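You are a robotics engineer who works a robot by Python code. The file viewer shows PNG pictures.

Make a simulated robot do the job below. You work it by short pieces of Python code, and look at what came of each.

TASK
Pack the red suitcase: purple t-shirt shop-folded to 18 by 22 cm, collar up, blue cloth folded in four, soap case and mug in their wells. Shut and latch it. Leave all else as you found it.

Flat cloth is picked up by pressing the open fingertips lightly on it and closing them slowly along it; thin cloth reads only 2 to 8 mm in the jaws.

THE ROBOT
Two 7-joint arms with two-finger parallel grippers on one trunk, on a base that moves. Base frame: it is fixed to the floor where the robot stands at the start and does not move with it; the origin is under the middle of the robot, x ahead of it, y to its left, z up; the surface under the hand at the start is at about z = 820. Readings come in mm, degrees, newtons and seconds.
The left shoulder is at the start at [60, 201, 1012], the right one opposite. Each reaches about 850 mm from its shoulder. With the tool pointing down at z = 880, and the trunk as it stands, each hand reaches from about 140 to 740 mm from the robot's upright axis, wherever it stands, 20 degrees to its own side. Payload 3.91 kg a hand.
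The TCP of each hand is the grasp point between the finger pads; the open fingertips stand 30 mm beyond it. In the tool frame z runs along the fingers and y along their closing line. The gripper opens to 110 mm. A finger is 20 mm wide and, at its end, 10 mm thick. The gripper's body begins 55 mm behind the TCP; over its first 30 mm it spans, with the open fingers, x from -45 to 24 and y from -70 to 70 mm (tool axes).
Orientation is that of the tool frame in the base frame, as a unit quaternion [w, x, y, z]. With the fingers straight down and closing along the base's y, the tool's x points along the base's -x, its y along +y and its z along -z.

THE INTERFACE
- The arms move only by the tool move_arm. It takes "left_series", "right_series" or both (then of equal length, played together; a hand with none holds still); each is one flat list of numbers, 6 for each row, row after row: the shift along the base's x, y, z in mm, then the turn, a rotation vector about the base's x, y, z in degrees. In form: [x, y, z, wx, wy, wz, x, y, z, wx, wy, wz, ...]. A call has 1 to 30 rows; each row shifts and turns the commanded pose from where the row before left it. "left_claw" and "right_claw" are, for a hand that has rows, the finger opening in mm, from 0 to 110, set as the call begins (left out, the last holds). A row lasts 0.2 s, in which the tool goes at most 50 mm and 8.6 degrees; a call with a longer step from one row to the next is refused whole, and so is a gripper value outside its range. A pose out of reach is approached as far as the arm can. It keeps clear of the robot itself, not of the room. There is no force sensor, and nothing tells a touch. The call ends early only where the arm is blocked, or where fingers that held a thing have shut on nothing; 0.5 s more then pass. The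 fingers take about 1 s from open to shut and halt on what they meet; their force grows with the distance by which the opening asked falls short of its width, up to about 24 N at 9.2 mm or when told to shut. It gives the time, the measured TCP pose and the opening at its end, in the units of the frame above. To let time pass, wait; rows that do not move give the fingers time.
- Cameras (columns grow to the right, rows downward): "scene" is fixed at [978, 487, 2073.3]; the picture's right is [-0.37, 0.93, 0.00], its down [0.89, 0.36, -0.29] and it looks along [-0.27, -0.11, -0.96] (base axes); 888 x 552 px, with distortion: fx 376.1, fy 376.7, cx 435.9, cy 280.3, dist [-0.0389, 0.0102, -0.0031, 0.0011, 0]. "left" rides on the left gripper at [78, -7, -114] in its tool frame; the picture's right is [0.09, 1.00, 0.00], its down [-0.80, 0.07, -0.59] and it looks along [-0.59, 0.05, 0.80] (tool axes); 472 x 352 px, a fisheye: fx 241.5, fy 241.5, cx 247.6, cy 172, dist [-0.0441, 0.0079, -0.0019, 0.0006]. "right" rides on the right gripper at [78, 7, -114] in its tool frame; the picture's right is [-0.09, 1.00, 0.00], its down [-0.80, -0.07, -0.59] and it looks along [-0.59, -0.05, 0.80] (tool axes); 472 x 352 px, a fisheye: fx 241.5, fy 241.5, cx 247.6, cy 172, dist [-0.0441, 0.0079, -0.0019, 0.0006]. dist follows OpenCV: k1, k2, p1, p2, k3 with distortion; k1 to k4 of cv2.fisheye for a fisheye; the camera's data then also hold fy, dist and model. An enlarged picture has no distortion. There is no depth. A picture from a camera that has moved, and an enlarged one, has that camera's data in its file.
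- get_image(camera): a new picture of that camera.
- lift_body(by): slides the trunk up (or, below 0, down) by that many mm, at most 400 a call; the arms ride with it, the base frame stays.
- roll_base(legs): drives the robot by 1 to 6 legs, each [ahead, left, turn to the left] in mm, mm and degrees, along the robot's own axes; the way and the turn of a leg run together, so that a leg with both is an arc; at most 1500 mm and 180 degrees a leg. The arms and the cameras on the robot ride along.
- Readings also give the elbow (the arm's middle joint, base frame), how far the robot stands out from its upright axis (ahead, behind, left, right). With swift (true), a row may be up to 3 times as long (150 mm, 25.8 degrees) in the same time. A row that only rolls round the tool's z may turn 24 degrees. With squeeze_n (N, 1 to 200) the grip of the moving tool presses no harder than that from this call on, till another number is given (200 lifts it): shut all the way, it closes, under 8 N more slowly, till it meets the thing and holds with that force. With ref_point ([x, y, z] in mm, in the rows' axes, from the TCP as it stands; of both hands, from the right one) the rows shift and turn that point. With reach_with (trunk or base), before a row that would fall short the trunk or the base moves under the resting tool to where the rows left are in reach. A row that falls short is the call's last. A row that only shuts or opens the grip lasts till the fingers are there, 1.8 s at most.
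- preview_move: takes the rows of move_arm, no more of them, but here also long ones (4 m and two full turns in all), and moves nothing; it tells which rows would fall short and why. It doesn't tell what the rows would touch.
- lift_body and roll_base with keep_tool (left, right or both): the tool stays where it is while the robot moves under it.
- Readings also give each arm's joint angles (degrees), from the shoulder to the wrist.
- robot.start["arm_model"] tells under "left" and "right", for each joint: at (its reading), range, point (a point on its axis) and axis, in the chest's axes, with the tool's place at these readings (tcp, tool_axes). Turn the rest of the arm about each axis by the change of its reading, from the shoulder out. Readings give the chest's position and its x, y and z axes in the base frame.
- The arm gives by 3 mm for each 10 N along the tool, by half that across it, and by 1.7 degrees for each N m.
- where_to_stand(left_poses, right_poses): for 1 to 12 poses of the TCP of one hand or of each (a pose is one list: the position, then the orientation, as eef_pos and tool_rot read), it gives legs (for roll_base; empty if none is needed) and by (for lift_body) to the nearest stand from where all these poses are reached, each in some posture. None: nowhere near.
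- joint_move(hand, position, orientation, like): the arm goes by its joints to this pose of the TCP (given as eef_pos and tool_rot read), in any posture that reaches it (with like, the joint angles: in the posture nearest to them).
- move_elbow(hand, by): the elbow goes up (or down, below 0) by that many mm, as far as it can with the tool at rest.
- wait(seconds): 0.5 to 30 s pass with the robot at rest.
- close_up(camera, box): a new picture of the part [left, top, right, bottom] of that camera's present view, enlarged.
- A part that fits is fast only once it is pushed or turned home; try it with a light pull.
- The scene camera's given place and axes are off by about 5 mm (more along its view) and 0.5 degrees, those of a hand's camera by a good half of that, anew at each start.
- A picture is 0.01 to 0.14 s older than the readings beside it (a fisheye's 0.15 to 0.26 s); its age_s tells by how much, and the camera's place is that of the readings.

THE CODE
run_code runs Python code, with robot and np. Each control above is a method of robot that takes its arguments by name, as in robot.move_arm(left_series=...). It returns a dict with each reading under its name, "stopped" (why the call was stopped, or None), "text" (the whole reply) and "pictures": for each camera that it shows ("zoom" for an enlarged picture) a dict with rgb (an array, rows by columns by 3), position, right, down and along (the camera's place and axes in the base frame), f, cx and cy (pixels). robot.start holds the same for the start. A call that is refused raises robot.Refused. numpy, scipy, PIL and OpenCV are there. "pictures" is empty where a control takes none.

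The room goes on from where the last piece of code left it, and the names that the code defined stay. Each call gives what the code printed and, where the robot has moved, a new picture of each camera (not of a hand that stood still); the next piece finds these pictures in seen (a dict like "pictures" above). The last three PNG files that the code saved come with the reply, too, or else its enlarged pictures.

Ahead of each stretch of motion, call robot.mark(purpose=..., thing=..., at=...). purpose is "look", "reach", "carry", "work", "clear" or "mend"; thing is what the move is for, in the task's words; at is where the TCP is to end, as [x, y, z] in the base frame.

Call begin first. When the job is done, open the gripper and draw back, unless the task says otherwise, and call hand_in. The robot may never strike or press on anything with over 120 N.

Request:
begin()

```text
The code runs in /workdir/runs/start0.
time: 0.0
left_eef_pos: [411.0, 172.0, 1055.0]
left_tool_rot: [-0.001, 0.0, 1.0, 0.0]
left_grip_width: 110.0
left_joint angles: [-16.2, 12.7, 2.0, 97.2, -19.9, 77.4, 23.8]
left_elbow: [131.0, 295.0, 1329.0]
right_eef_pos: [366.1, -88.2, 1082.8]
right_tool_rot: [-0.001, -0.003, 1.0, 0.0]
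right_grip_width: 110.0
right_joint angles: [-28.9, 12.5, 5.3, 98.1, -17.8, 81.6, 38.5]
right_elbow: [124.0, -281.0, 1334.0]
trunk travel left (down, up): [-456.0, 134.0]
robot x, y, heading: [-0.5, 0.4, -0.2]
stands out: [460.0, 290.0, 370.0, 350.0]
chest position: [1.4, 0.2, 1011.8]
chest axes: [[1.0, 0.0, -0.0014], [0.0, 1.0, -0.0002], [0.0014, 0.0002, 1.0]]
at 0 s; pictures: scene, right, left
```

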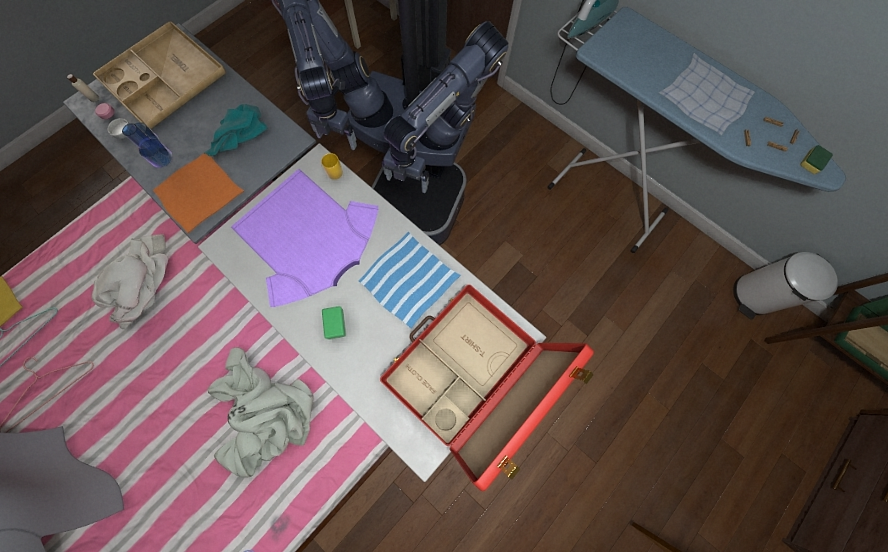

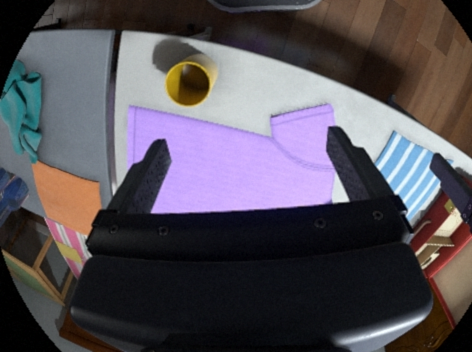

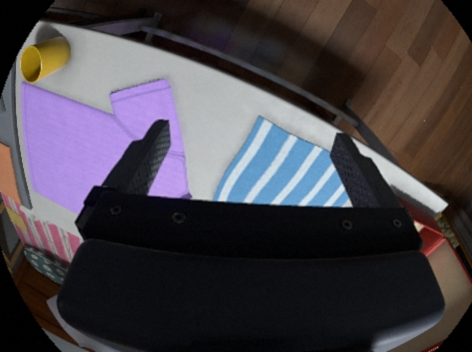

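```python
import json, os
print(robot.start.keys())
for k,v in robot.start.items():
    if k not in ('pictures','text'): print(k, v)
for c,p in robot.start['pictures'].items():
    print(c,{k:v for k,v in p.items() if k!='rgb'})
from PIL import Image
def save(p,name,scale=1):
    im=Image.fromarray(p['rgb'] if isinstance(p,dict) else p)
    if scale!=1: im=im.resize((int(im.width*scale),int(im.height*scale)),Image.LANCZOS)
    im.save(name)
Z={}
for n,b in dict(shirt=[215,140,405,320],case=[370,275,605,500],cloth=[310,220,480,350]).items():
    r=robot.close_up(camera='scene',box=b)
    Z[n]=r['pictures']['zoom']
    print({k:v for k,v in Z[n].items() if k!='rgb'},Z[n]['rgb'].shape)
    save(Z[n],n+'.png')
```

```text
dict_keys(['stopped', 'text', 'time', 'left_eef_pos', 'left_tool_rot', 'left_grip_width', 'left_joint angles', 'left_elbow', 'right_eef_pos', 'right_tool_rot', 'right_grip_width', 'right_joint angles', 'right_elbow', 'trunk travel left (down, up)', 'robot x, y, heading', 'stands out', 'chest position', 'chest axes', 'pictures', 'arm_model'])
stopped None
time 0.0
left_eef_pos [411.0, 172.0, 1055.0]
left_tool_rot [-0.001, 0.0, 1.0, 0.0]
left_grip_width 110.0
left_joint angles [-16.2, 12.7, 2.0, 97.2, -19.9, 77.4, 23.8]
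left_elbow [131.0, 295.0, 1329.0]
right_eef_pos [366.1, -88.2, 1082.8]
right_tool_rot [-0.001, -0.003, 1.0, 0.0]
right_grip_width 110.0
right_joint angles [-28.9, 12.5, 5.3, 98.1, -17.8, 81.6, 38.5]
right_elbow [124.0, -281.0, 1334.0]
trunk travel left (down, up) [-456.0, 134.0]
robot x, y, heading [-0.5, 0.4, -0.2]
stands out [460.0, 290.0, 370.0, 350.0]
chest position [1.4, 0.2, 1011.8]
chest axes [[1.0, 0.0, -0.0014], [0.0, 1.0, -0.0002], [0.0014, 0.0002, 1.0]]
arm_model {'left': {'at': [-16.25, 12.66, 1.99, 97.24, -19.93, 77.41, 23.82], 'range': [[-129.0, 129.0], [-84.0, 118.0], [-147.0, 147.0], [2.0, 152.0], [-164.0, 164.0], [-115.0, 115.0], [-172.0, 172.0]], 'point': [[58.8, 146.1, -150.9], [58.6, 201.2, 0.3], [79.8, 229.3, 95.4], [129.3, 294.8, 317.4], [218.4, 255.4, 295.7], [407.8, 171.7, 249.6], [407.9, 171.7, 179.6]], 'axis': [[-0.0013, 0.3428, 0.9394], [0.2803, 0.9019, -0.3287], [-0.2091, -0.2768, -0.9379], [0.3126, 0.8899, -0.3323], [-0.8928, 0.3947, 0.217], [0.4044, 0.9146, 0.0005], [-0.0011, -0.0001, 1.0]], 'slides': [False, False, False, False, False, False, False], 'tcp': [408.1, 171.7, 44.6], 'tool_axes': [[-1.0, 0.0006, -0.0011], [0.0006, 1.0, 0.0001], [0.0011, 0.0001, -1.0]]}, 'right': {'at': [-28.93, 12.46, 5.34, 98.07, -17.85, 81.61, 38.45], 'range': [[-129.0, 129.0], [-84.0, 118.0], [-147.0, 147.0], [2.0, 152.0], [-164.0, 164.0], [-115.0, 115.0], [-172.0, 172.0]], 'point': [[58.8, -146.4, -150.9], [58.6, -201.6, 0.3], [77.6, -225.6, 96.9], [122.0, -281.6, 322.5], [199.0, -219.8, 308.0], [362.7, -88.4, 277.2], [362.8, -88.5, 207.2]], 'axis': [[0.0013, 0.3431, -0.9393], [-0.4841, 0.8221, 0.2996], [0.1876, -0.2369, 0.9533], [-0.5615, 0.7704, 0.302], [0.7716, 0.6193, -0.1451], [-0.6261, 0.7798, -0.0013], [0.0014, -0.0005, -1.0]], 'slides': [False, False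, False, False, False, False, False], 'tcp': [363.0, -88.5, 72.2], 'tool_axes': [[-1.0, -0.0054, -0.0014], [-0.0054, 1.0, -0.0005], [0.0014, -0.0005, -1.0]]}}
scene {'position': array([ 978. ,  487. , 2073.3]), 'right': array([-0.3722,  0.9282,  0.    ]), 'down': array([ 0.8887,  0.3564, -0.2885]), 'along': array([-0.2678, -0.1074, -0.9575]), 'f': 376.1, 'cx': 435.9, 'cy': 280.3, 'fy': 376.7, 'dist': array([-0.0389,  0.0102, -0.0031,  0.0011,  0.    ]), 'model': 'radial', 'age_s': 0.056}
right {'position': array([ 288.1,  -82.1, 1195.5]), 'right': array([ 8.310e-02,  9.966e-01, -7.000e-04]), 'down': array([ 0.8018, -0.0665,  0.5939]), 'along': array([ 0.5918, -0.0498, -0.8046]), 'f': 241.5, 'cx': 247.6, 'cy': 172.0, 'fy': 241.5, 'dist': array([-0.0441,  0.0079, -0.0019,  0.0006]), 'model': 'fisheye', 'age_s': 0.199}
left {'position': array([ 332.3,  164.5, 1169.5]), 'right': array([-8.710e-02,  9.962e-01,  2.000e-04]), 'down': array([0.8018, 0.07  , 0.5936]), 'along': array([ 0.5914,  0.0518, -0.8049]), 'f': 241.5, 'cx': 247.6, 'cy': 172.0, 'fy': 241.5, 'dist': array([-0.0441,  0.0079, -0.0019,  0.0006]), 'model': 'fisheye', 'age_s': 0.205}
{'position': array([ 978. ,  487. , 2073.3]), 'right': array([-0.3722,  0.9282,  0.    ]), 'down': array([ 0.8887,  0.3564, -0.2885]), 'along': array([-0.2678, -0.1074, -0.9575]), 'f': 1132.4, 'cx': 828.6, 'cy': 426.8, 'age_s': 0.056} (549, 888, 3)
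{'position': array([ 978. ,  487. , 2073.3]), 'right': array([-0.3722,  0.9282,  0.    ]), 'down': array([ 0.8887,  0.3564, -0.2885]), 'along': array([-0.2678, -0.1074, -0.9575]), 'f': 898.0, 'cx': 318.1, 'cy': 12.4, 'age_s': 0.056} (549, 888, 3)
{'position': array([ 978. ,  487. , 2073.3]), 'right': array([-0.3722,  0.9282,  0.    ]), 'down': array([ 0.8887,  0.3564, -0.2885]), 'along': array([-0.2678, -0.1074, -0.9575]), 'f': 1581.3, 'cx': 617.7, 'cy': 253.7, 'age_s': 0.056} (549, 888, 3)
at 0 s; pictures: shirt.png, case.png, cloth.png
```

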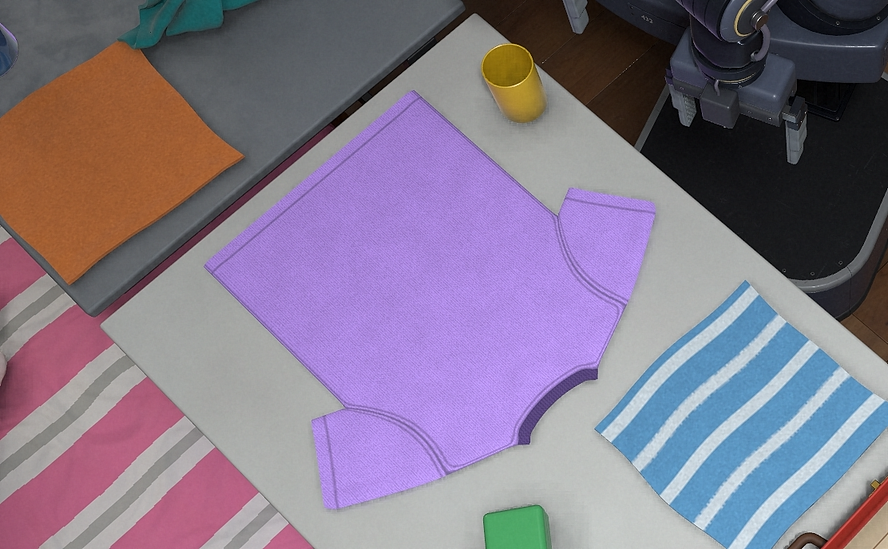

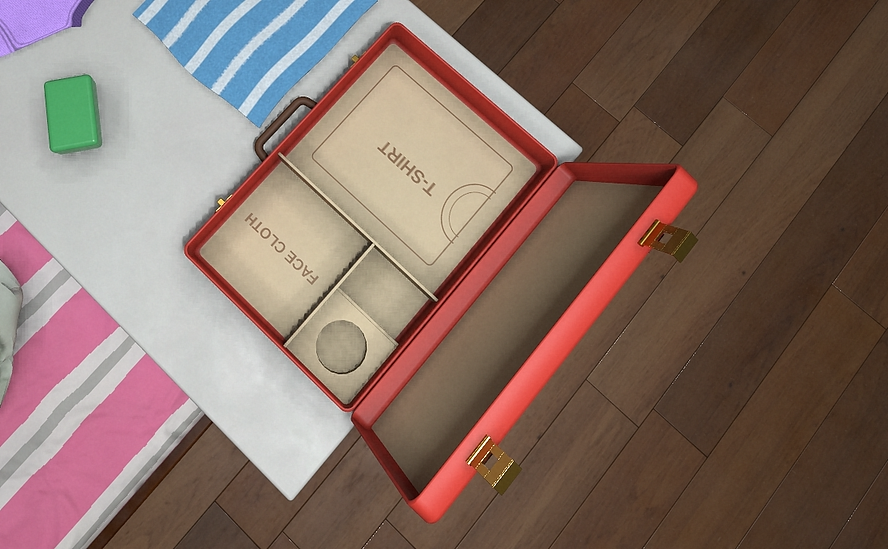

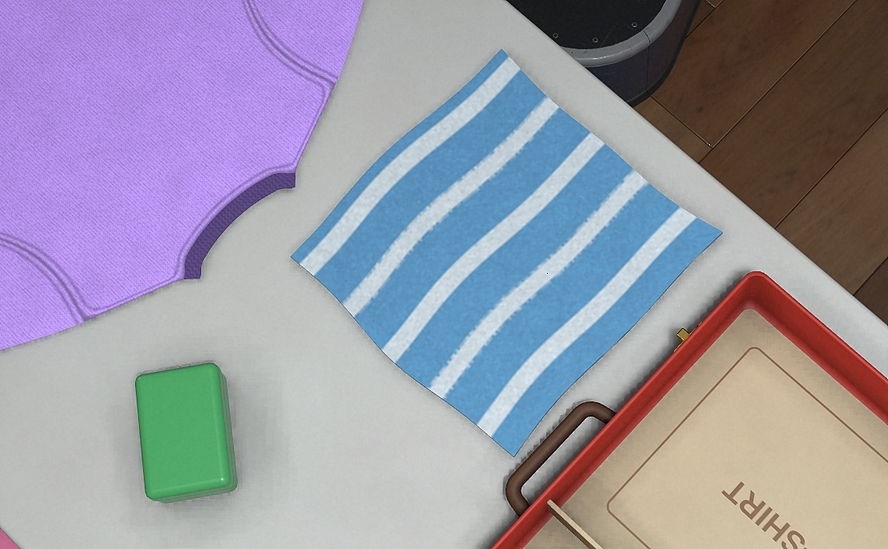

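```python
import cv2
from scipy.spatial.transform import Rotation as Rot
np.set_printoptions(precision=1,suppress=True,linewidth=150)
def camR(p): 
    R=np.array([p['right'],p['down'],p['along']],float)
    u,s,vt=np.linalg.svd(R); return u@vt
def proj(p,P):
    P=np.asarray(P,float); sh=P.shape[:-1]
    X=(P.reshape(-1,3)-p['position'])@camR(p).T
    m=p.get('model'); f=p['f']; fy=p.get('fy',f)
    if m=='fisheye':
        r=np.hypot(X[:,0],X[:,1]); th=np.arctan2(r,X[:,2]); k=p['dist']
        td=th*(1+k[0]*th**2+k[1]*th**4+k[2]*th**6+k[3]*th**8)
        x=X[:,0]/np.maximum(r,1e-9)*td; y=X[:,1]/np.maximum(r,1e-9)*td
    else:
        x=X[:,0]/X[:,2]; y=X[:,1]/X[:,2]
        if m=='radial':
            k1,k2,p1,p2,k3=p['dist']; r2=x*x+y*y; d=1+k1*r2+k2*r2**2+k3*r2**3
            x,y=x*d+2*p1*x*y+p2*(r2+2*x*x), y*d+p1*(r2+2*y*y)+2*p2*x*y
    return np.stack([f*x+p['cx'],fy*y+p['cy']],-1).reshape(*sh,2)
def ray(p,uv):
    m=p.get('model'); f=p['f']; fy=p.get('fy',f)
    K=np.array([[f,0,p['cx']],[0,fy,p['cy']],[0,0,1.]])
    u=np.array(uv,float).reshape(1,1,2)
    if m=='fisheye': x=cv2.fisheye.undistortPoints(u,K,np.array(p['dist'],float)).ravel()
    elif m=='radial': x=cv2.undistortPoints(u,K,np.array(p['dist'],float)).ravel()
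    else: x=[(uv[0]-p['cx'])/f,(uv[1]-p['cy'])/fy]
    d=camR(p).T@np.array([x[0],x[1],1.]); return d/np.linalg.norm(d)
def onz(p,uv,z):
    d=ray(p,uv); return p['position']+d*(z-p['position'][2])/d[2]
def tri(*obs):
    A=np.zeros((3,3));b=np.zeros(3)
    for p,uv in obs:
        d=ray(p,uv);M=np.eye(3)-np.outer(d,d);A+=M;b+=M@p['position']
    X=np.linalg.solve(A,b)
    return X,[round(float(np.linalg.norm(np.cross(X-p['position'],ray(p,uv)))),1) for p,uv in obs]
def ortho(p,xr,yr,z,s=1.5,grid=50,name=None):
    # image up = +x, left=+y
    xs=np.arange(xr[1],xr[0],-1/s); ys=np.arange(yr[1],yr[0],-1/s)
    P=np.stack([*np.meshgrid(xs,ys,indexing='ij'),np.full((len(xs),len(ys)),z)],-1)
    uv=proj(p,P).astype(np.float32)
    im=cv2.remap(np.ascontiguousarray(p['rgb']),uv[...,0],uv[...,1],cv2.INTER_CUBIC)
    if grid:
        ov=im.copy()
        for x in range(int(np.ceil(xr[0]/grid))*grid,int(xr[1]),grid):
            r=int(round((xr[1]-x)*s)); cv2.line(ov,(0,r),(im.shape[1],r),(0,0,0),1)
        for y in range(int(np.ceil(yr[0]/grid))*grid,int(yr[1]),grid):
            c=int(round((yr[1]-y)*s)); cv2.line(ov,(c,0),(c,im.shape[0]),(0,0,0),1)
        im=cv2.addWeighted(im,.75,ov,.25,0)
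        for x in range(int(np.ceil(xr[0]/grid))*grid,int(xr[1]),grid):
            cv2.putText(im,str(x),(2,int((xr[1]-x)*s)-2),0,.4,(255,255,0),1)
        for y in range(int(np.ceil(yr[0]/grid))*grid,int(yr[1]),grid):
            cv2.putText(im,str(y),(int((yr[1]-y)*s)+2,12),0,.4,(255,255,0),1)
    if name: save(im,name)
    return im
S0=robot.start['pictures']
ortho(S0['scene'],(150,1400),(-500,1100),820,.8,100,'o.png')
for n,b in dict(wells=[380,350,500,450],latch=[470,330,610,500]).items():
    Z[n]=robot.close_up(camera='scene',box=b)['pictures']['zoom'];save(Z[n],n+'.png')
for n,uv in dict(hemN=(414,91),hemF=(205,267),pitN=(557,216),slN1=(570,187),slN2=(657,201),shN=(627,304),colN=(597,378),colF=(528,444),shF=(447,476),slF2=(326,511),slF1=(312,420),pitF=(345,405),tc1=(474,13),tc2=(101,325)).items():
    print(n,onz(Z['shirt'],uv,820))
for uv in [(502,49),(723,233),(515,457),(291,257)]: print(onz(Z['cloth'],uv,820))
for uv in [(583,150),(291,501)]: print(onz(Z['case'],uv,820))
```

```text
hemN [ 410.2 -307.7  820. ]
hemF [ 720.7 -427.3  820. ]
pitN [501.  -62.6 820. ]
slN1 [459.3 -65.  820. ]
slN2 [436.8  42.6 820. ]
shN [574.9  65.8 820. ]
colN [673.   72.5 820. ]
colF [775.4  33.1 820. ]
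shF [844.  -35.9 820. ]
slF2 [ 931.3 -144.   820. ]
slF1 [ 842.5 -211.9  820. ]
pitF [ 812.2 -185.3  820. ]
tc1 [ 277.9 -290.   820. ]
tc2 [ 832.  -502.9  820. ]
[493.7 185.4 820. ]
[578.2 421.  820. ]
[815.  333.5 820. ]
[730.7  96.7 820. ]
[676.  763.5 820. ]
[1233.3  552.8  820. ]
at 0 s; pictures: o.png, wells.png, latch.png
```

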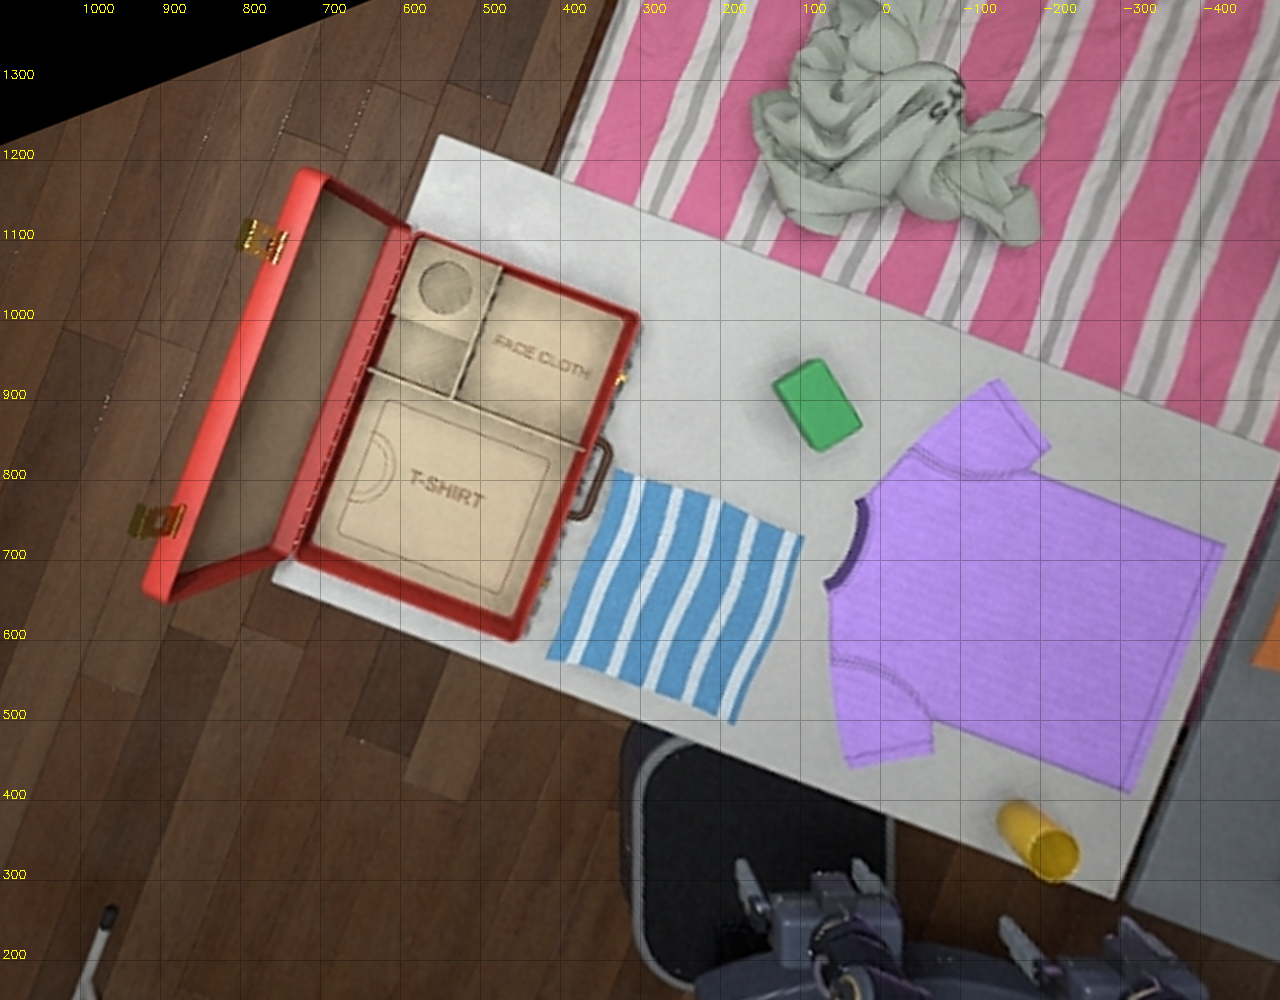

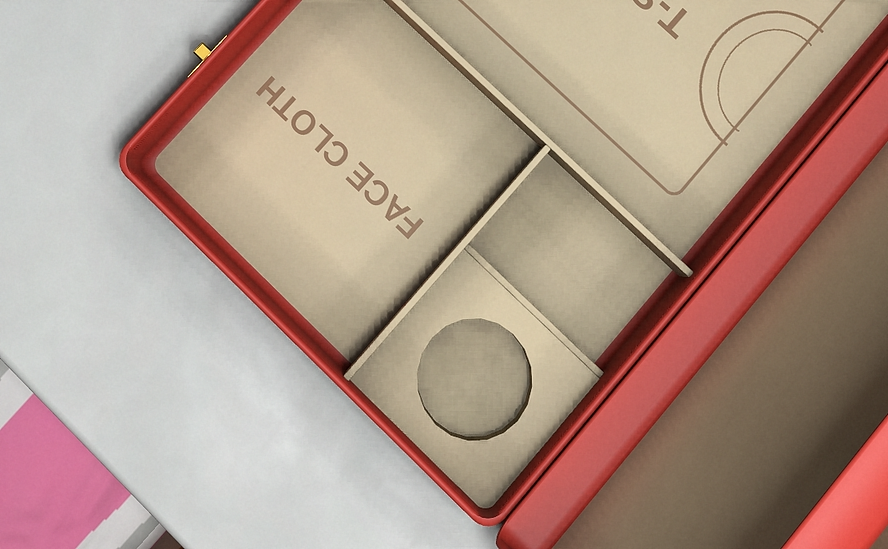

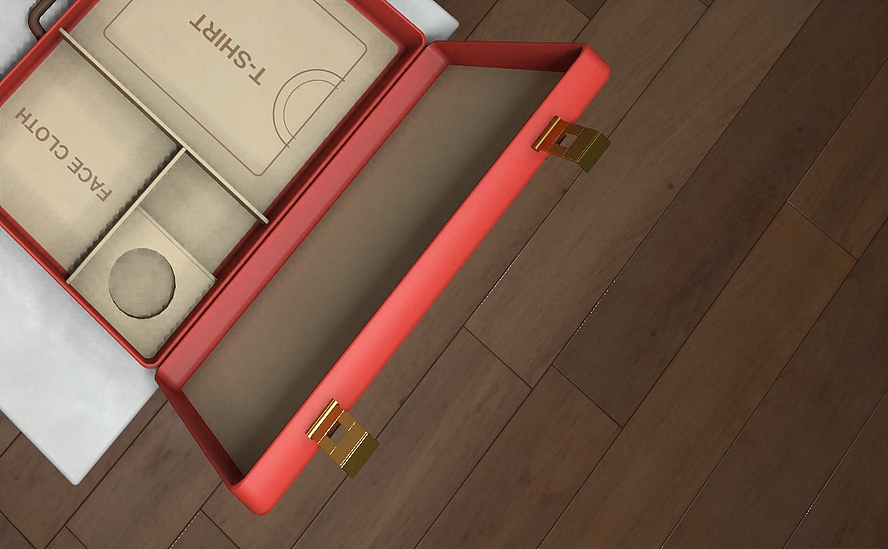

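```python
for n,b in dict(side=[50,10,270,190],mug=[300,135,370,195],collar=[310,240,390,300]).items():
    Z[n]=robot.close_up(camera='scene',box=b)['pictures']['zoom'];save(Z[n],n+'.png')
```

```text
at 0 s; pictures: side.png, mug.png, collar.png
```

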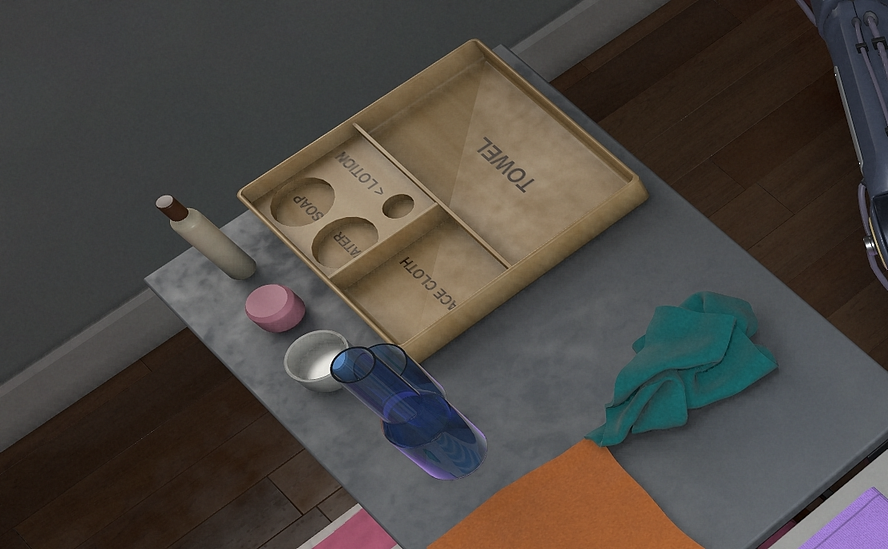

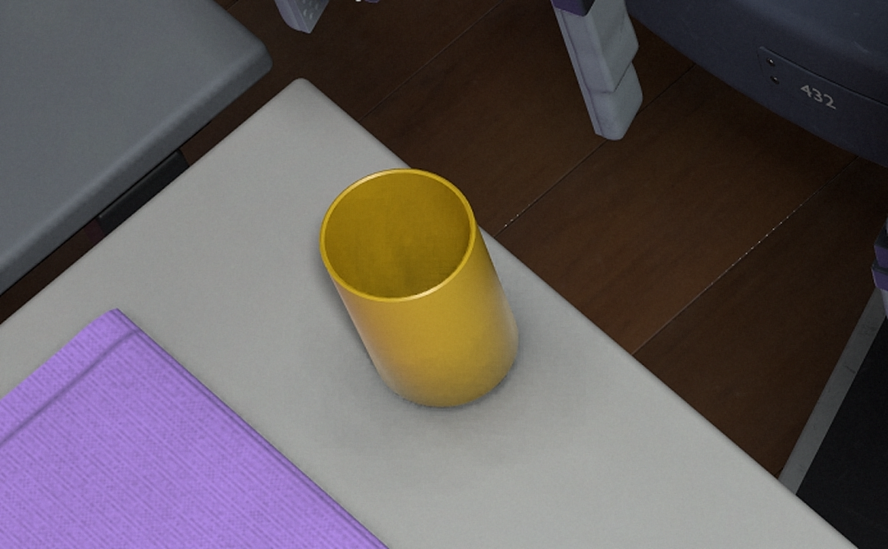

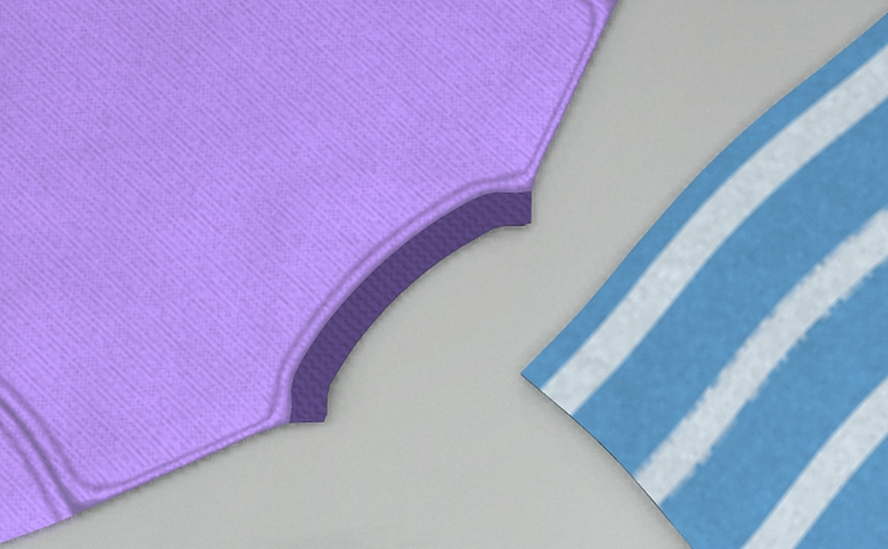

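```python
for n,c,b in [('rz','right',[100,10,400,220]),('lz','left',[100,0,472,260]),('base','scene',[270,0,520,260])]:
    Z[n]=robot.close_up(camera=c,box=b)['pictures']['zoom'];save(Z[n],n+'.png')
```

```text
at 0 s; pictures: rz.png, lz.png, base.png
```

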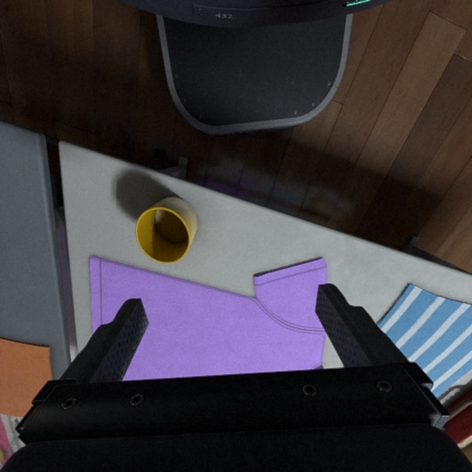

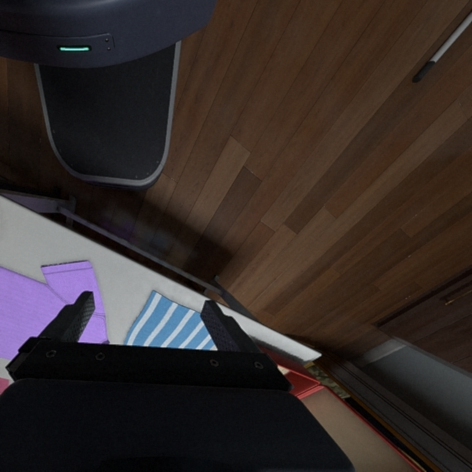

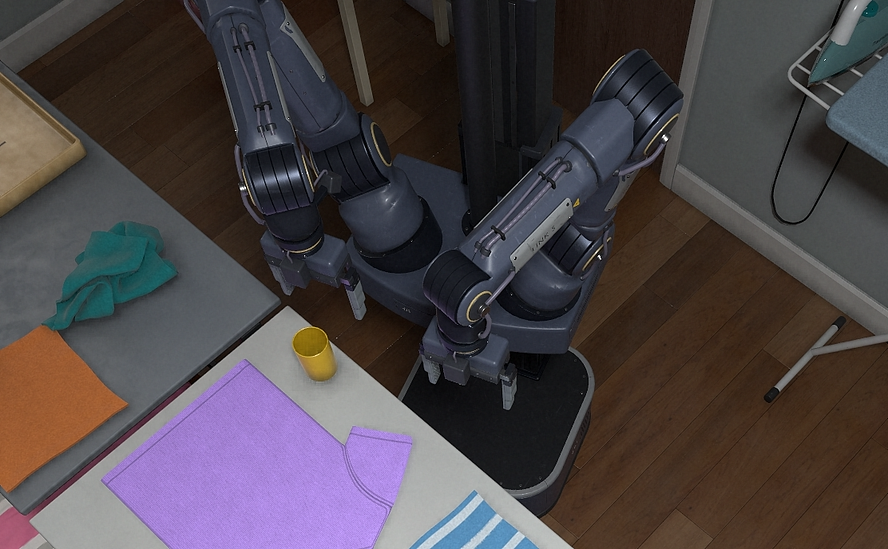

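```python
for n,c,b in [('rz2','right',[115,20,265,170]),('rz3','right',[250,80,400,200]),('lz2','left',[90,60,290,210])]:
    Z[n]=robot.close_up(camera=c,box=b)['pictures']['zoom'];save(Z[n],n+'.png',2)
```

```text
at 0 s; pictures: rz2.png, rz3.png, lz2.png
```

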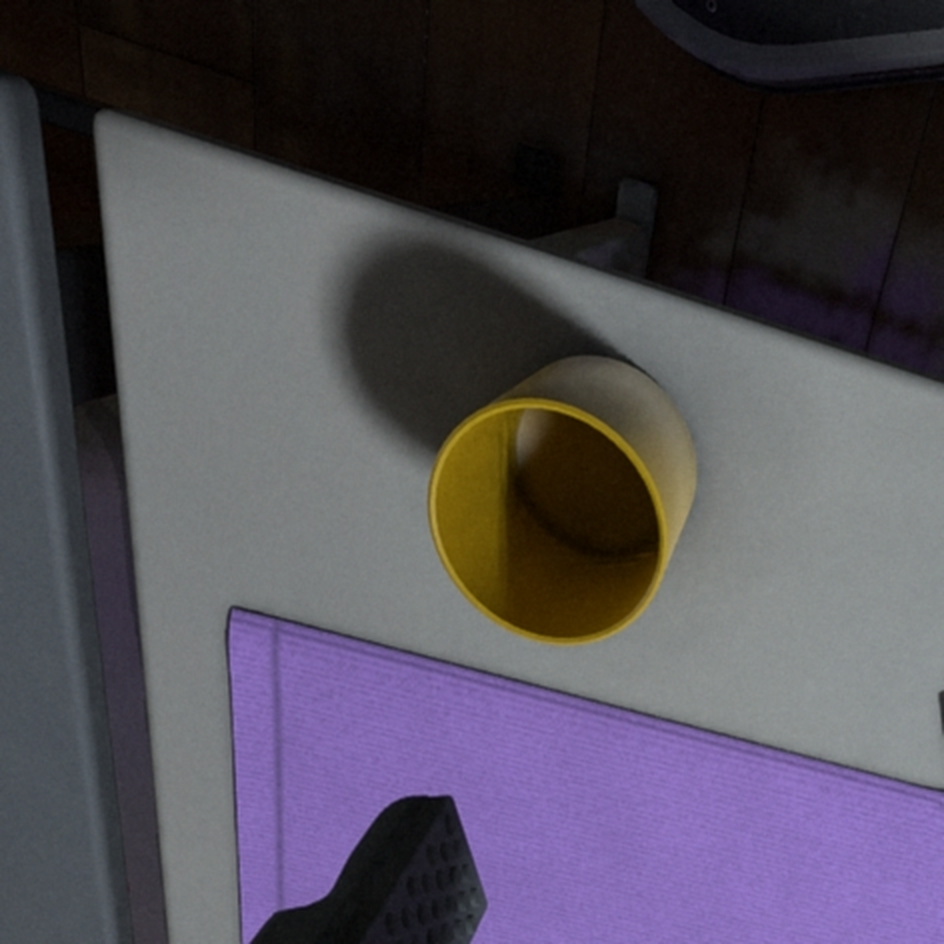

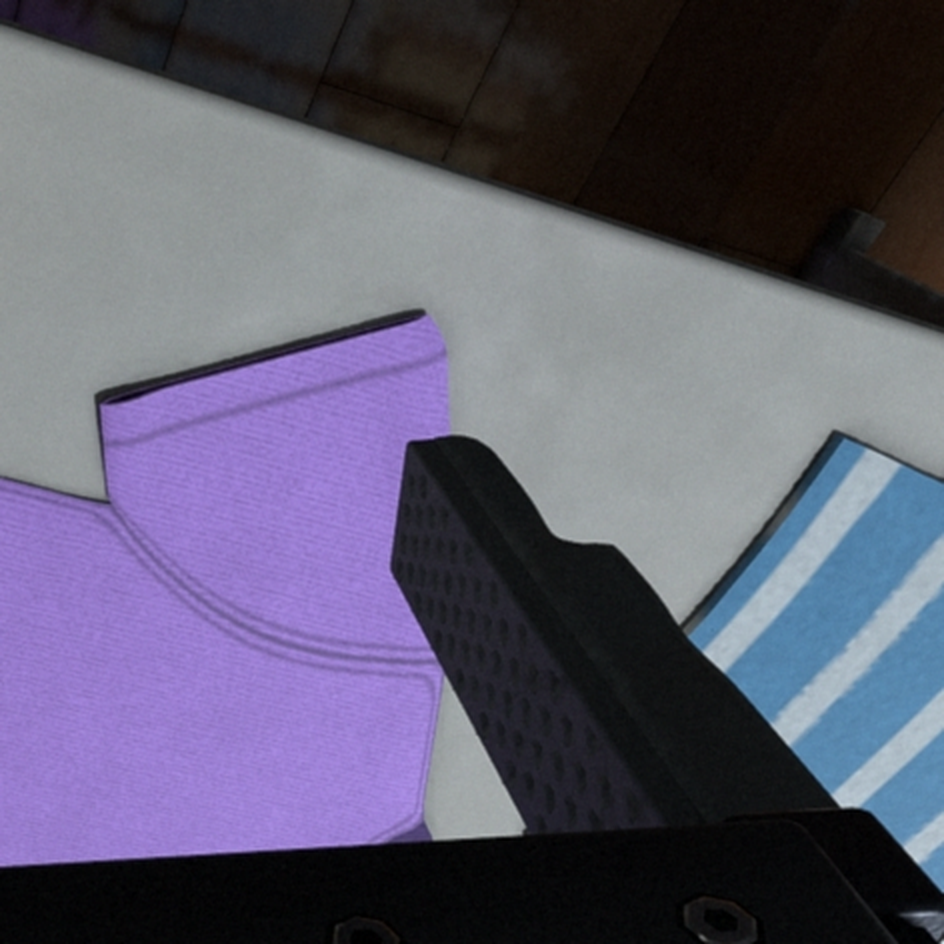

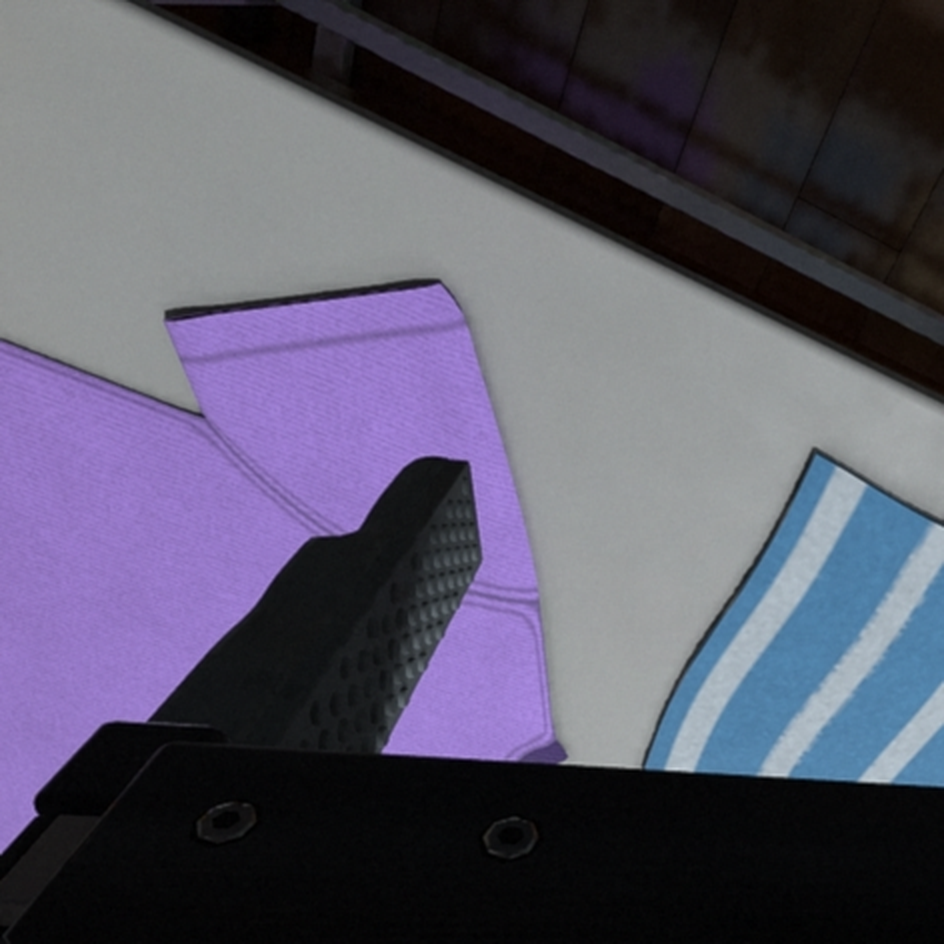

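```python
h=lambda a,b:(a/2-.25,b/2-.25)
print('slN1',tri((Z['rz3'],h(101,404)),(Z['lz2'],h(167,321))),tri((Z['rz3'],h(101,404)),(Z['lz2'],h(167,321)),(Z['shirt'],(570,187))))
print('slN2',tri((Z['rz3'],h(427,316)),(Z['lz2'],h(441,283))))
print('cloth',tri((Z['rz3'],h(838,433)),(Z['lz2'],h(817,451))),tri((Z['rz3'],h(838,433)),(Z['lz2'],h(817,451)),(Z['cloth'],(502,49))))
print('hem',tri((Z['rz2'],h(233,608)),(Z['mug'],(114,308))), onz(Z['rz2'],h(233,608),824))
print('tc',tri((Z['rz2'],h(97,112)),(Z['mug'],(301,78))), onz(Z['rz2'],h(97,112),820))
print('mugrim',tri((Z['rz2'],h(548,521)),(Z['mug'],(398,235))))
for z in (900,905,910,915):
    a=[onz(Z['rz2'],h(*q),z) for q in [(428,505),(668,535),(530,398),(568,645)]]
    b=[onz(Z['mug'],q,z) for q in [(320,243),(477,226),(403,168),(392,302)]]
    print(z,np.mean(a,0),np.linalg.norm(a[0]-a[1]),np.linalg.norm(a[2]-a[3]),np.mean(b,0),np.linalg.norm(b[0]-b[1]),np.linalg.norm(b[2]-b[3]))
ang=np.radians(-20.7)
U=np.array([np.cos(ang),np.sin(ang),0]);V=np.array([-np.sin(ang),np.cos(ang),0]);W=np.array([0,0,1.])
TB=np.array([U,V,W]).T
def B(u,v=None,z=None):
    q=np.array(u,float) if v is None else np.array([u,v,z],float)
    return q@TB.T
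def T(P): return np.asarray(P,float)@TB
def orthoT(p,ur,vr,z,s=1.5,grid=50,name=None):
    q=dict(p); q['position']=T(p['position'])
    for k in ('right','down','along'): q[k]=T(p[k])
    return ortho(q,ur,vr,z,s,grid,name)
Z['all']=robot.close_up(camera='scene',box=[190,130,610,500])['pictures']['zoom']
orthoT(Z['all'],(300,1000),(-220,1150),820,1.1,50,'o.png')
for n,uv in dict(hemN=(414,91),hemF=(205,267),pitN=(557,216),slN1=(570,187),slN2=(657,201),shN=(627,304),colN=(597,378),colF=(528,444),shF=(447,476),slF2=(326,511),slF1=(312,420),pitF=(345,405),tc1=(474,13),tc2=(101,325)).items():
    print(n,T(onz(Z['shirt'],uv,822)))
for uv in [(502,49),(723,233),(515,457),(291,257)]: print(T(onz(Z['cloth'],uv,822)))
for uv in [(583,150),(291,501)]: print(T(onz(Z['case'],uv,820)))
```

```text
slN1 (array([449. , -58. , 823.1]), [2.8, 2.8]) (array([454. , -62.6, 815. ]), [5.0, 4.9, 5.7])
slN2 (array([427.7,  46.9, 820.7]), [3.8, 3.8])
cloth (array([483.8, 195.6, 814.3]), [3.5, 3.5]) (array([486.2, 191.5, 814.6]), [3.5, 7.5, 9.2])
hem (array([ 403.1, -315.8,  805.4]), [3.0, 3.0]) [ 397.  -301.3  824. ]
tc (array([ 261.2, -303.7,  790.2]), [3.0, 3.0]) [ 262.9 -284.2  820. ]
mugrim (array([ 364.9, -173.8,  884.5]), [4.5, 4.5])
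900 [ 360.4 -164.9  900. ] 61.8729432125825 62.253101403588126 [ 373.4 -169.9  900. ] 62.48089387630322 61.77064060608871
905 [ 359.1 -163.5  905. ] 60.82602369967925 61.199749433984294 [ 376.  -167.1  905. ] 62.214632502927564 61.507405966158174
910 [ 357.9 -162.1  910. ] 59.779104186775974 60.146397464380414 [ 378.6 -164.3  910. ] 61.948371129552115 61.24417132622786
915 [ 356.7 -160.7  915. ] 58.73218467387271 59.09304549477658 [ 381.1 -161.5  915. ] 61.682109756176565 60.980936686297284
hemN [ 492.9 -141.4  822. ]
hemF [ 825.1 -143.5  822. ]
pitN [491.2 119.6 822. ]
slN1 [453.1 102.7 822. ]
slN2 [394.1 195.2 822. ]
shN [514.9 265.6 822. ]
colN [604.2 306.5 822. ]
colF [713.7 305.8 822. ]
shF [802.1 265.6 822. ]
slF2 [921.7 195.5 822. ]
slF1 [862.8 100.7 822. ]
pitF [825.1 114.9 822. ]
tc1 [ 363.1 -171.5  822. ]
tc2 [ 955.7 -174.8  822. ]
[396.8 348.6 822. ]
[392.7 598.5 822. ]
[644.7 600.3 822. ]
[649.5 349.4 822. ]
[362.4 953.2 820. ]
[958.2 953.  820. ]
at 0 s; pictures: o.png
```

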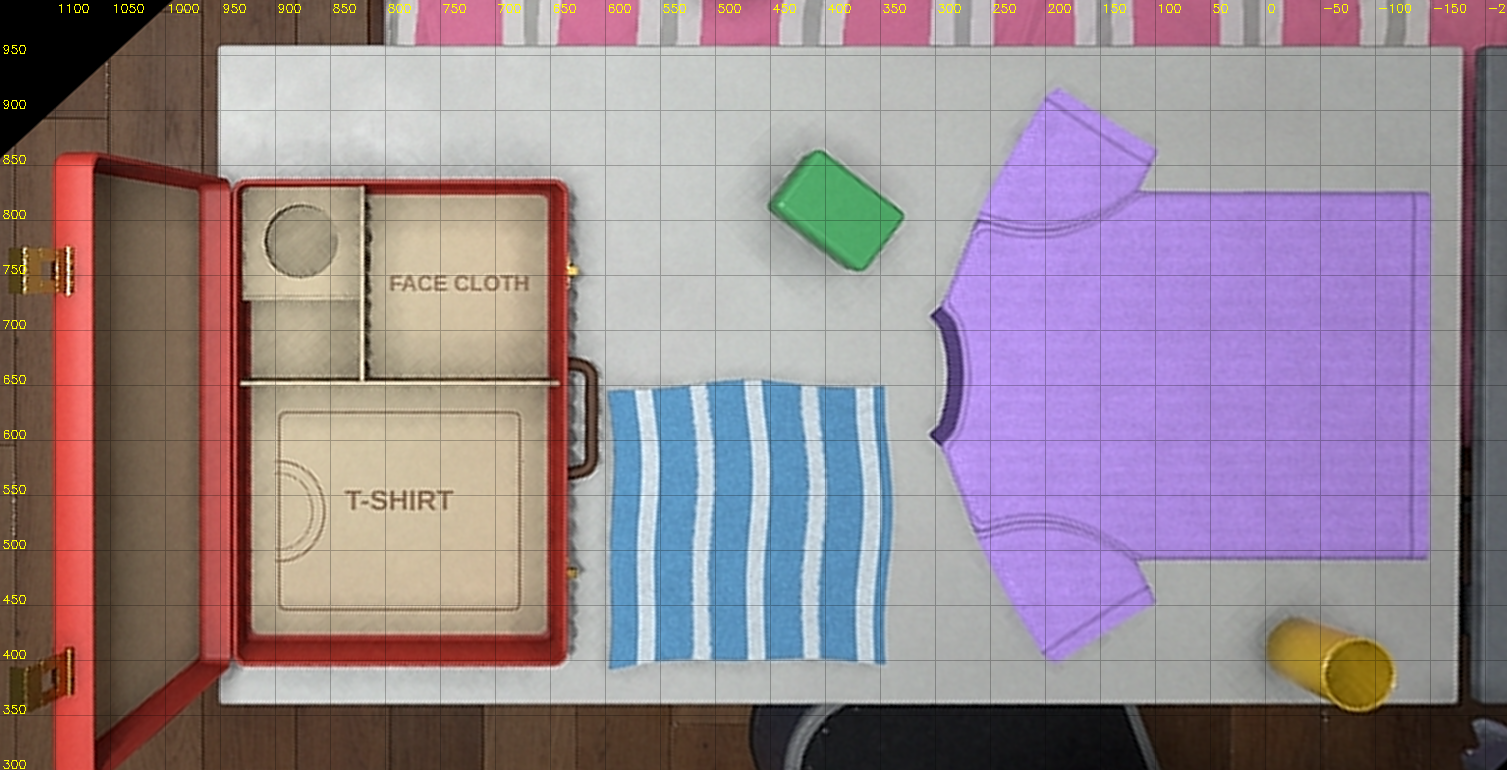

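```python
def gam(a,g=.5): return (255*(a/255.)**g).astype(np.uint8)
ims=[]
for n,c,b in [('rb','right',[150,0,400,110]),('lb','left',[60,0,330,130]),('lb2','left',[230,0,472,200])]:
    Z[n]=robot.close_up(camera=c,box=b)['pictures']['zoom'];save(gam(Z[n]['rgb']),n+'.png',2)
```

```text
at 0 s; pictures: rb.png, lb.png, lb2.png
```

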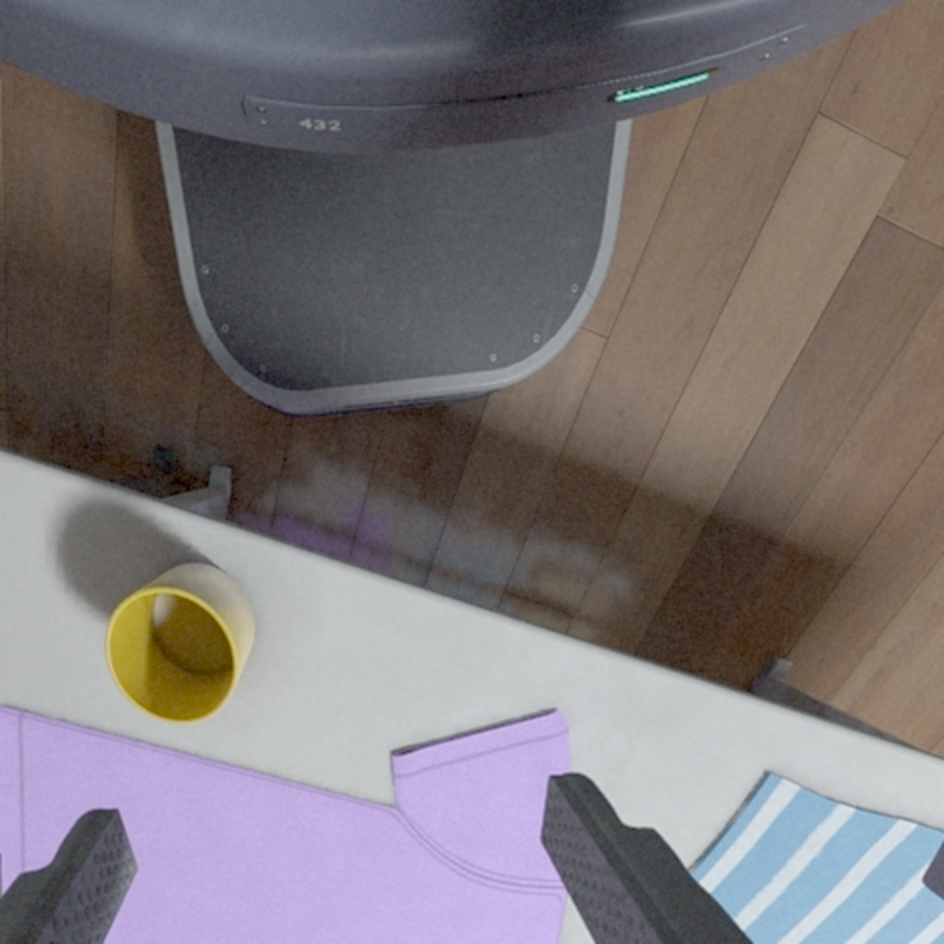

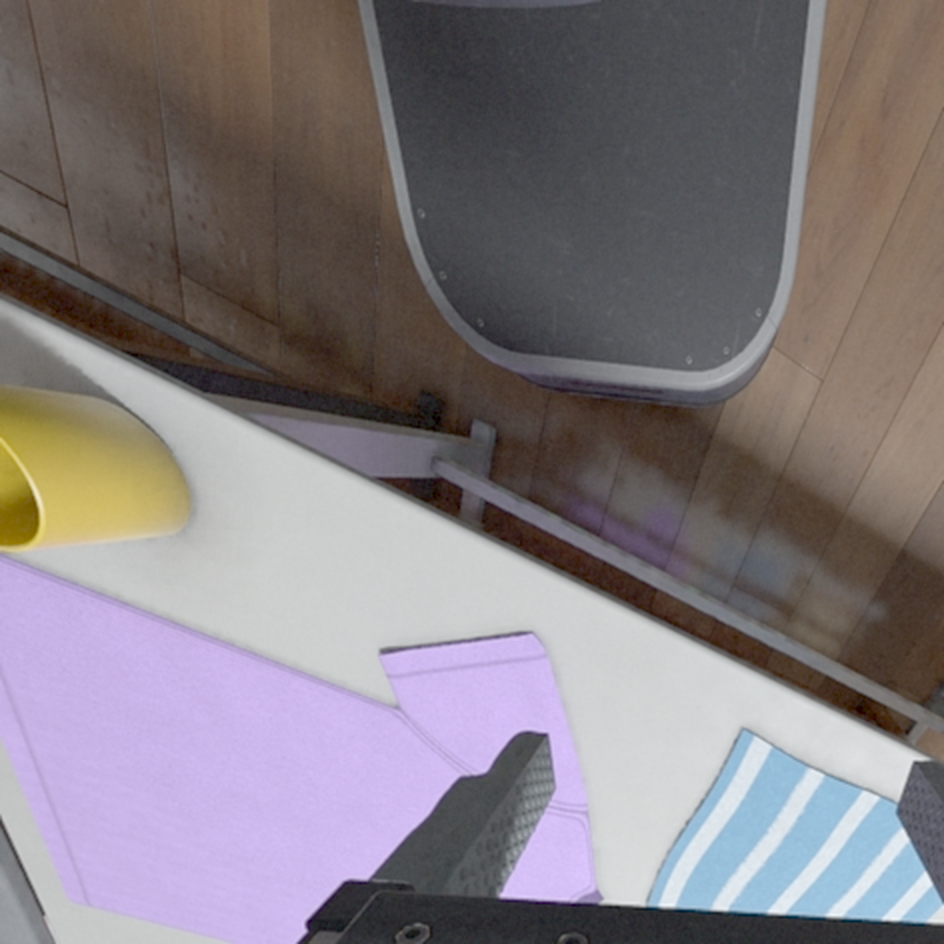

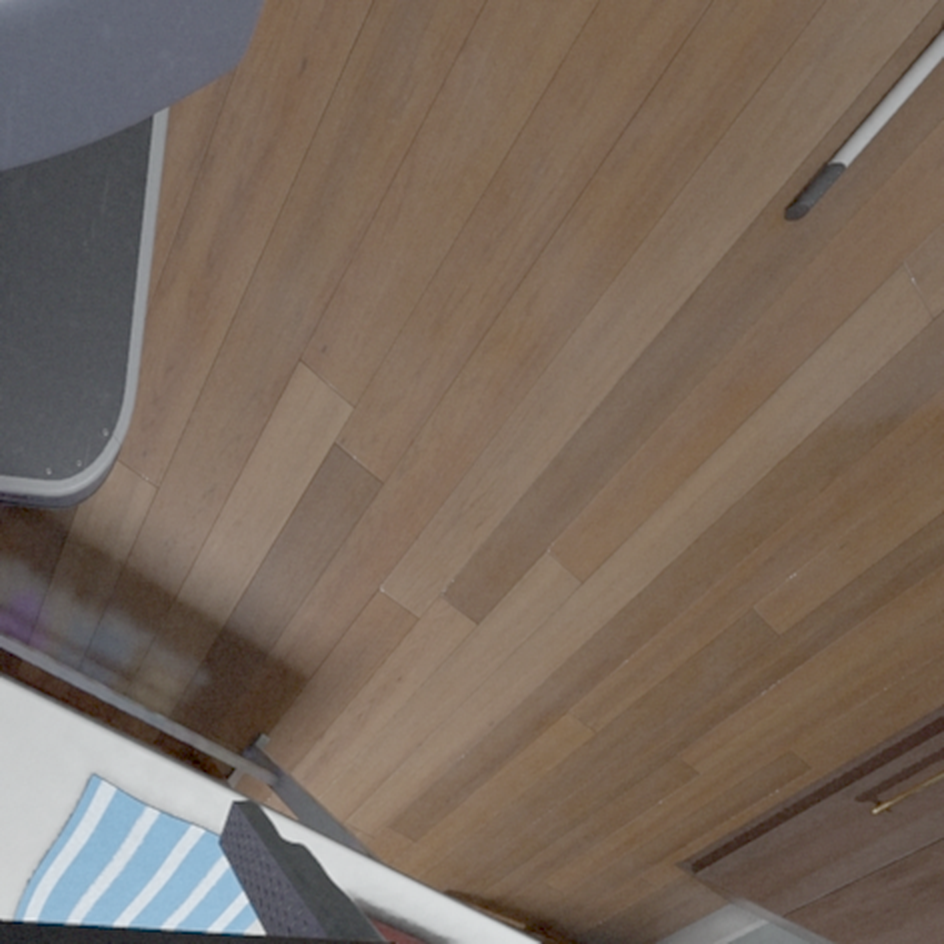

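```python
def t2(a,b,na='rb',nb='lb'):
    X,e=tri((Z[na],h(*a)),(Z[nb],h(*b))); return X,T(X),e
print('screw1',t2((205,270),(421,213)));print('screw3',t2((263,368),(481,322)));print('screw4',t2((493,357),(689,359)));print('screw6',t2((574,288),(758,312)))
print('foot1',t2((220,467),(483,424)), T(onz(Z['rb'],h(220,467),40)))
print('foot2',T(onz(Z['rb'],h(782,661),40)),T(onz(Z['lb2'],h(264,737),40)))
for z in (100,200,300): print('rail',z,T(onz(Z['lb'],h(437,462),z)),T(onz(Z['lb'],h(900,705),z)))
print('base front',[onz(Z['lb'],h(*q),230) for q in [(500,365),(600,385),(700,390),(770,340),(800,200),(400,215)]])
X,e=tri((Z['rb'],h(320,125)),(Z['mug'],(818,97)));print('432',X,e)
print('iron foot',T(onz(Z['lb2'],h(792,213),10)))
print('cabinet',T(onz(Z['lb2'],h(680,866),0)))
for uv in [(500,88),(636,248),(551,186),(740,290),(560,35),(590,62),(640,100)]: print(uv,T(onz(S0['scene'],uv,0)),T(onz(S0['scene'],uv,850)))
print(T([0,0,0]))
```

```text
screw1 (array([ 113.6, -210.4,  255.3]), array([ 180.6, -156.6,  255.3]), [5.6, 5.6])
screw3 (array([ 198.4, -159.9,  249.3]), array([242.1, -79.4, 249.3]), [5.9, 5.9])
screw4 (array([210.4, 110.6, 250.2]), array([157.7, 177.8, 250.2]), [6.8, 6.8])
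screw6 (array([159.5, 196.6, 250.6]), array([ 79.7, 240.3, 250.6]), [7.0, 7.0])
foot1 (array([ 290.7, -267.9,    3.9]), array([ 366.6, -147.9,    3.9]), [5.3, 5.3]) [ 369.6 -141.9   40. ]
foot2 [374.9 902.8  40. ] [357.4 909.4  40. ]
rail 100 [ 437.3 -176.   100. ] [438.1 805.4 100. ]
rail 200 [ 420.  -134.2  200. ] [420.8 755.5 200. ]
rail 300 [402.8 -92.4 300. ] [403.4 705.6 300. ]
base front [array([ 229.5, -147.6,  230. ]), array([237.9, -11.8, 230. ]), array([230.9, 128. , 230. ]), array([173. , 218.7, 230. ]), array([ 51.8, 237.1, 230. ]), array([ 105.6, -245.6,  230. ])]
432 [184.  -83.4 798.9] [6.5, 6.5]
iron foot [-671.2 1116.1   10. ]
cabinet [  78.2 2576.2    0. ]
(500, 88) [-1025.5  -226.3     0. ] [-300.6  195.   850. ]
(636, 248) [-670.3 1122.8    0. ] [-91. 991. 850.]
(551, 186) [-655.7  493.6    0. ] [-82.4 619.8 850. ]
(740, 290) [-867.5 1725.8    0. ] [-207.3 1346.7  850. ]
(560, 35) [-1695.3  -212.8     0. ] [-695.8  202.9  850. ]
(590, 62) [-1638.5    94.5     0. ] [-662.3  384.2  850. ]
(640, 100) [-1602.7   539.3     0. ] [-641.2  646.7  850. ]
[0. 0. 0.]
at 0 s; pictures: none, as the robot has not moved
```

```python
def qR(q): return Rot.from_quat([q[1],q[2],q[3],q[0]]).as_matrix()
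def Rq(R):
    q=Rot.from_matrix(R).as_quat(); return [float(q[3]),float(q[0]),float(q[1]),float(q[2])]
def drawtips(p,r,hands,s=1):
    im=p['rgb'].copy()
    im=cv2.resize(gam(im,.6),None,fx=s,fy=s,interpolation=cv2.INTER_CUBIC)
    for hd in hands:
        R=qR(r[hd+'_tool_rot']);P=np.array(r[hd+'_eef_pos']);w=r[hd+'_grip_width']/2
        for sy in(-1,1):
            for x in(-10,10):
                for y in(w,w+10):
                    uv=(proj(p,P+R@np.array([x,sy*y,30]))+.5)*s-.5
                    cv2.circle(im,(int(round(uv[0])),int(round(uv[1]))),2,(255,0,0),-1)
    return im
Z['fl']=robot.close_up(camera='scene',box=[370,150,450,205])['pictures']['zoom']
Z['fr']=robot.close_up(camera='scene',box=[295,105,375,160])['pictures']['zoom']
save(np.vstack([drawtips(Z['fl'],robot.start,['left']),drawtips(Z['fr'],robot.start,['right'])]),'a.png')
Z['hl']=robot.close_up(camera='left',box=[120,90,390,230])['pictures']['zoom']
Z['hr']=robot.close_up(camera='right',box=[120,90,390,230])['pictures']['zoom']
save(drawtips(Z['hl'],robot.start,['left'],3)[400:1000],'b.png');save(drawtips(Z['hr'],robot.start,['right'],3)[400:1000],'c.png')
```

```text
at 0 s; pictures: a.png, b.png, c.png
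```

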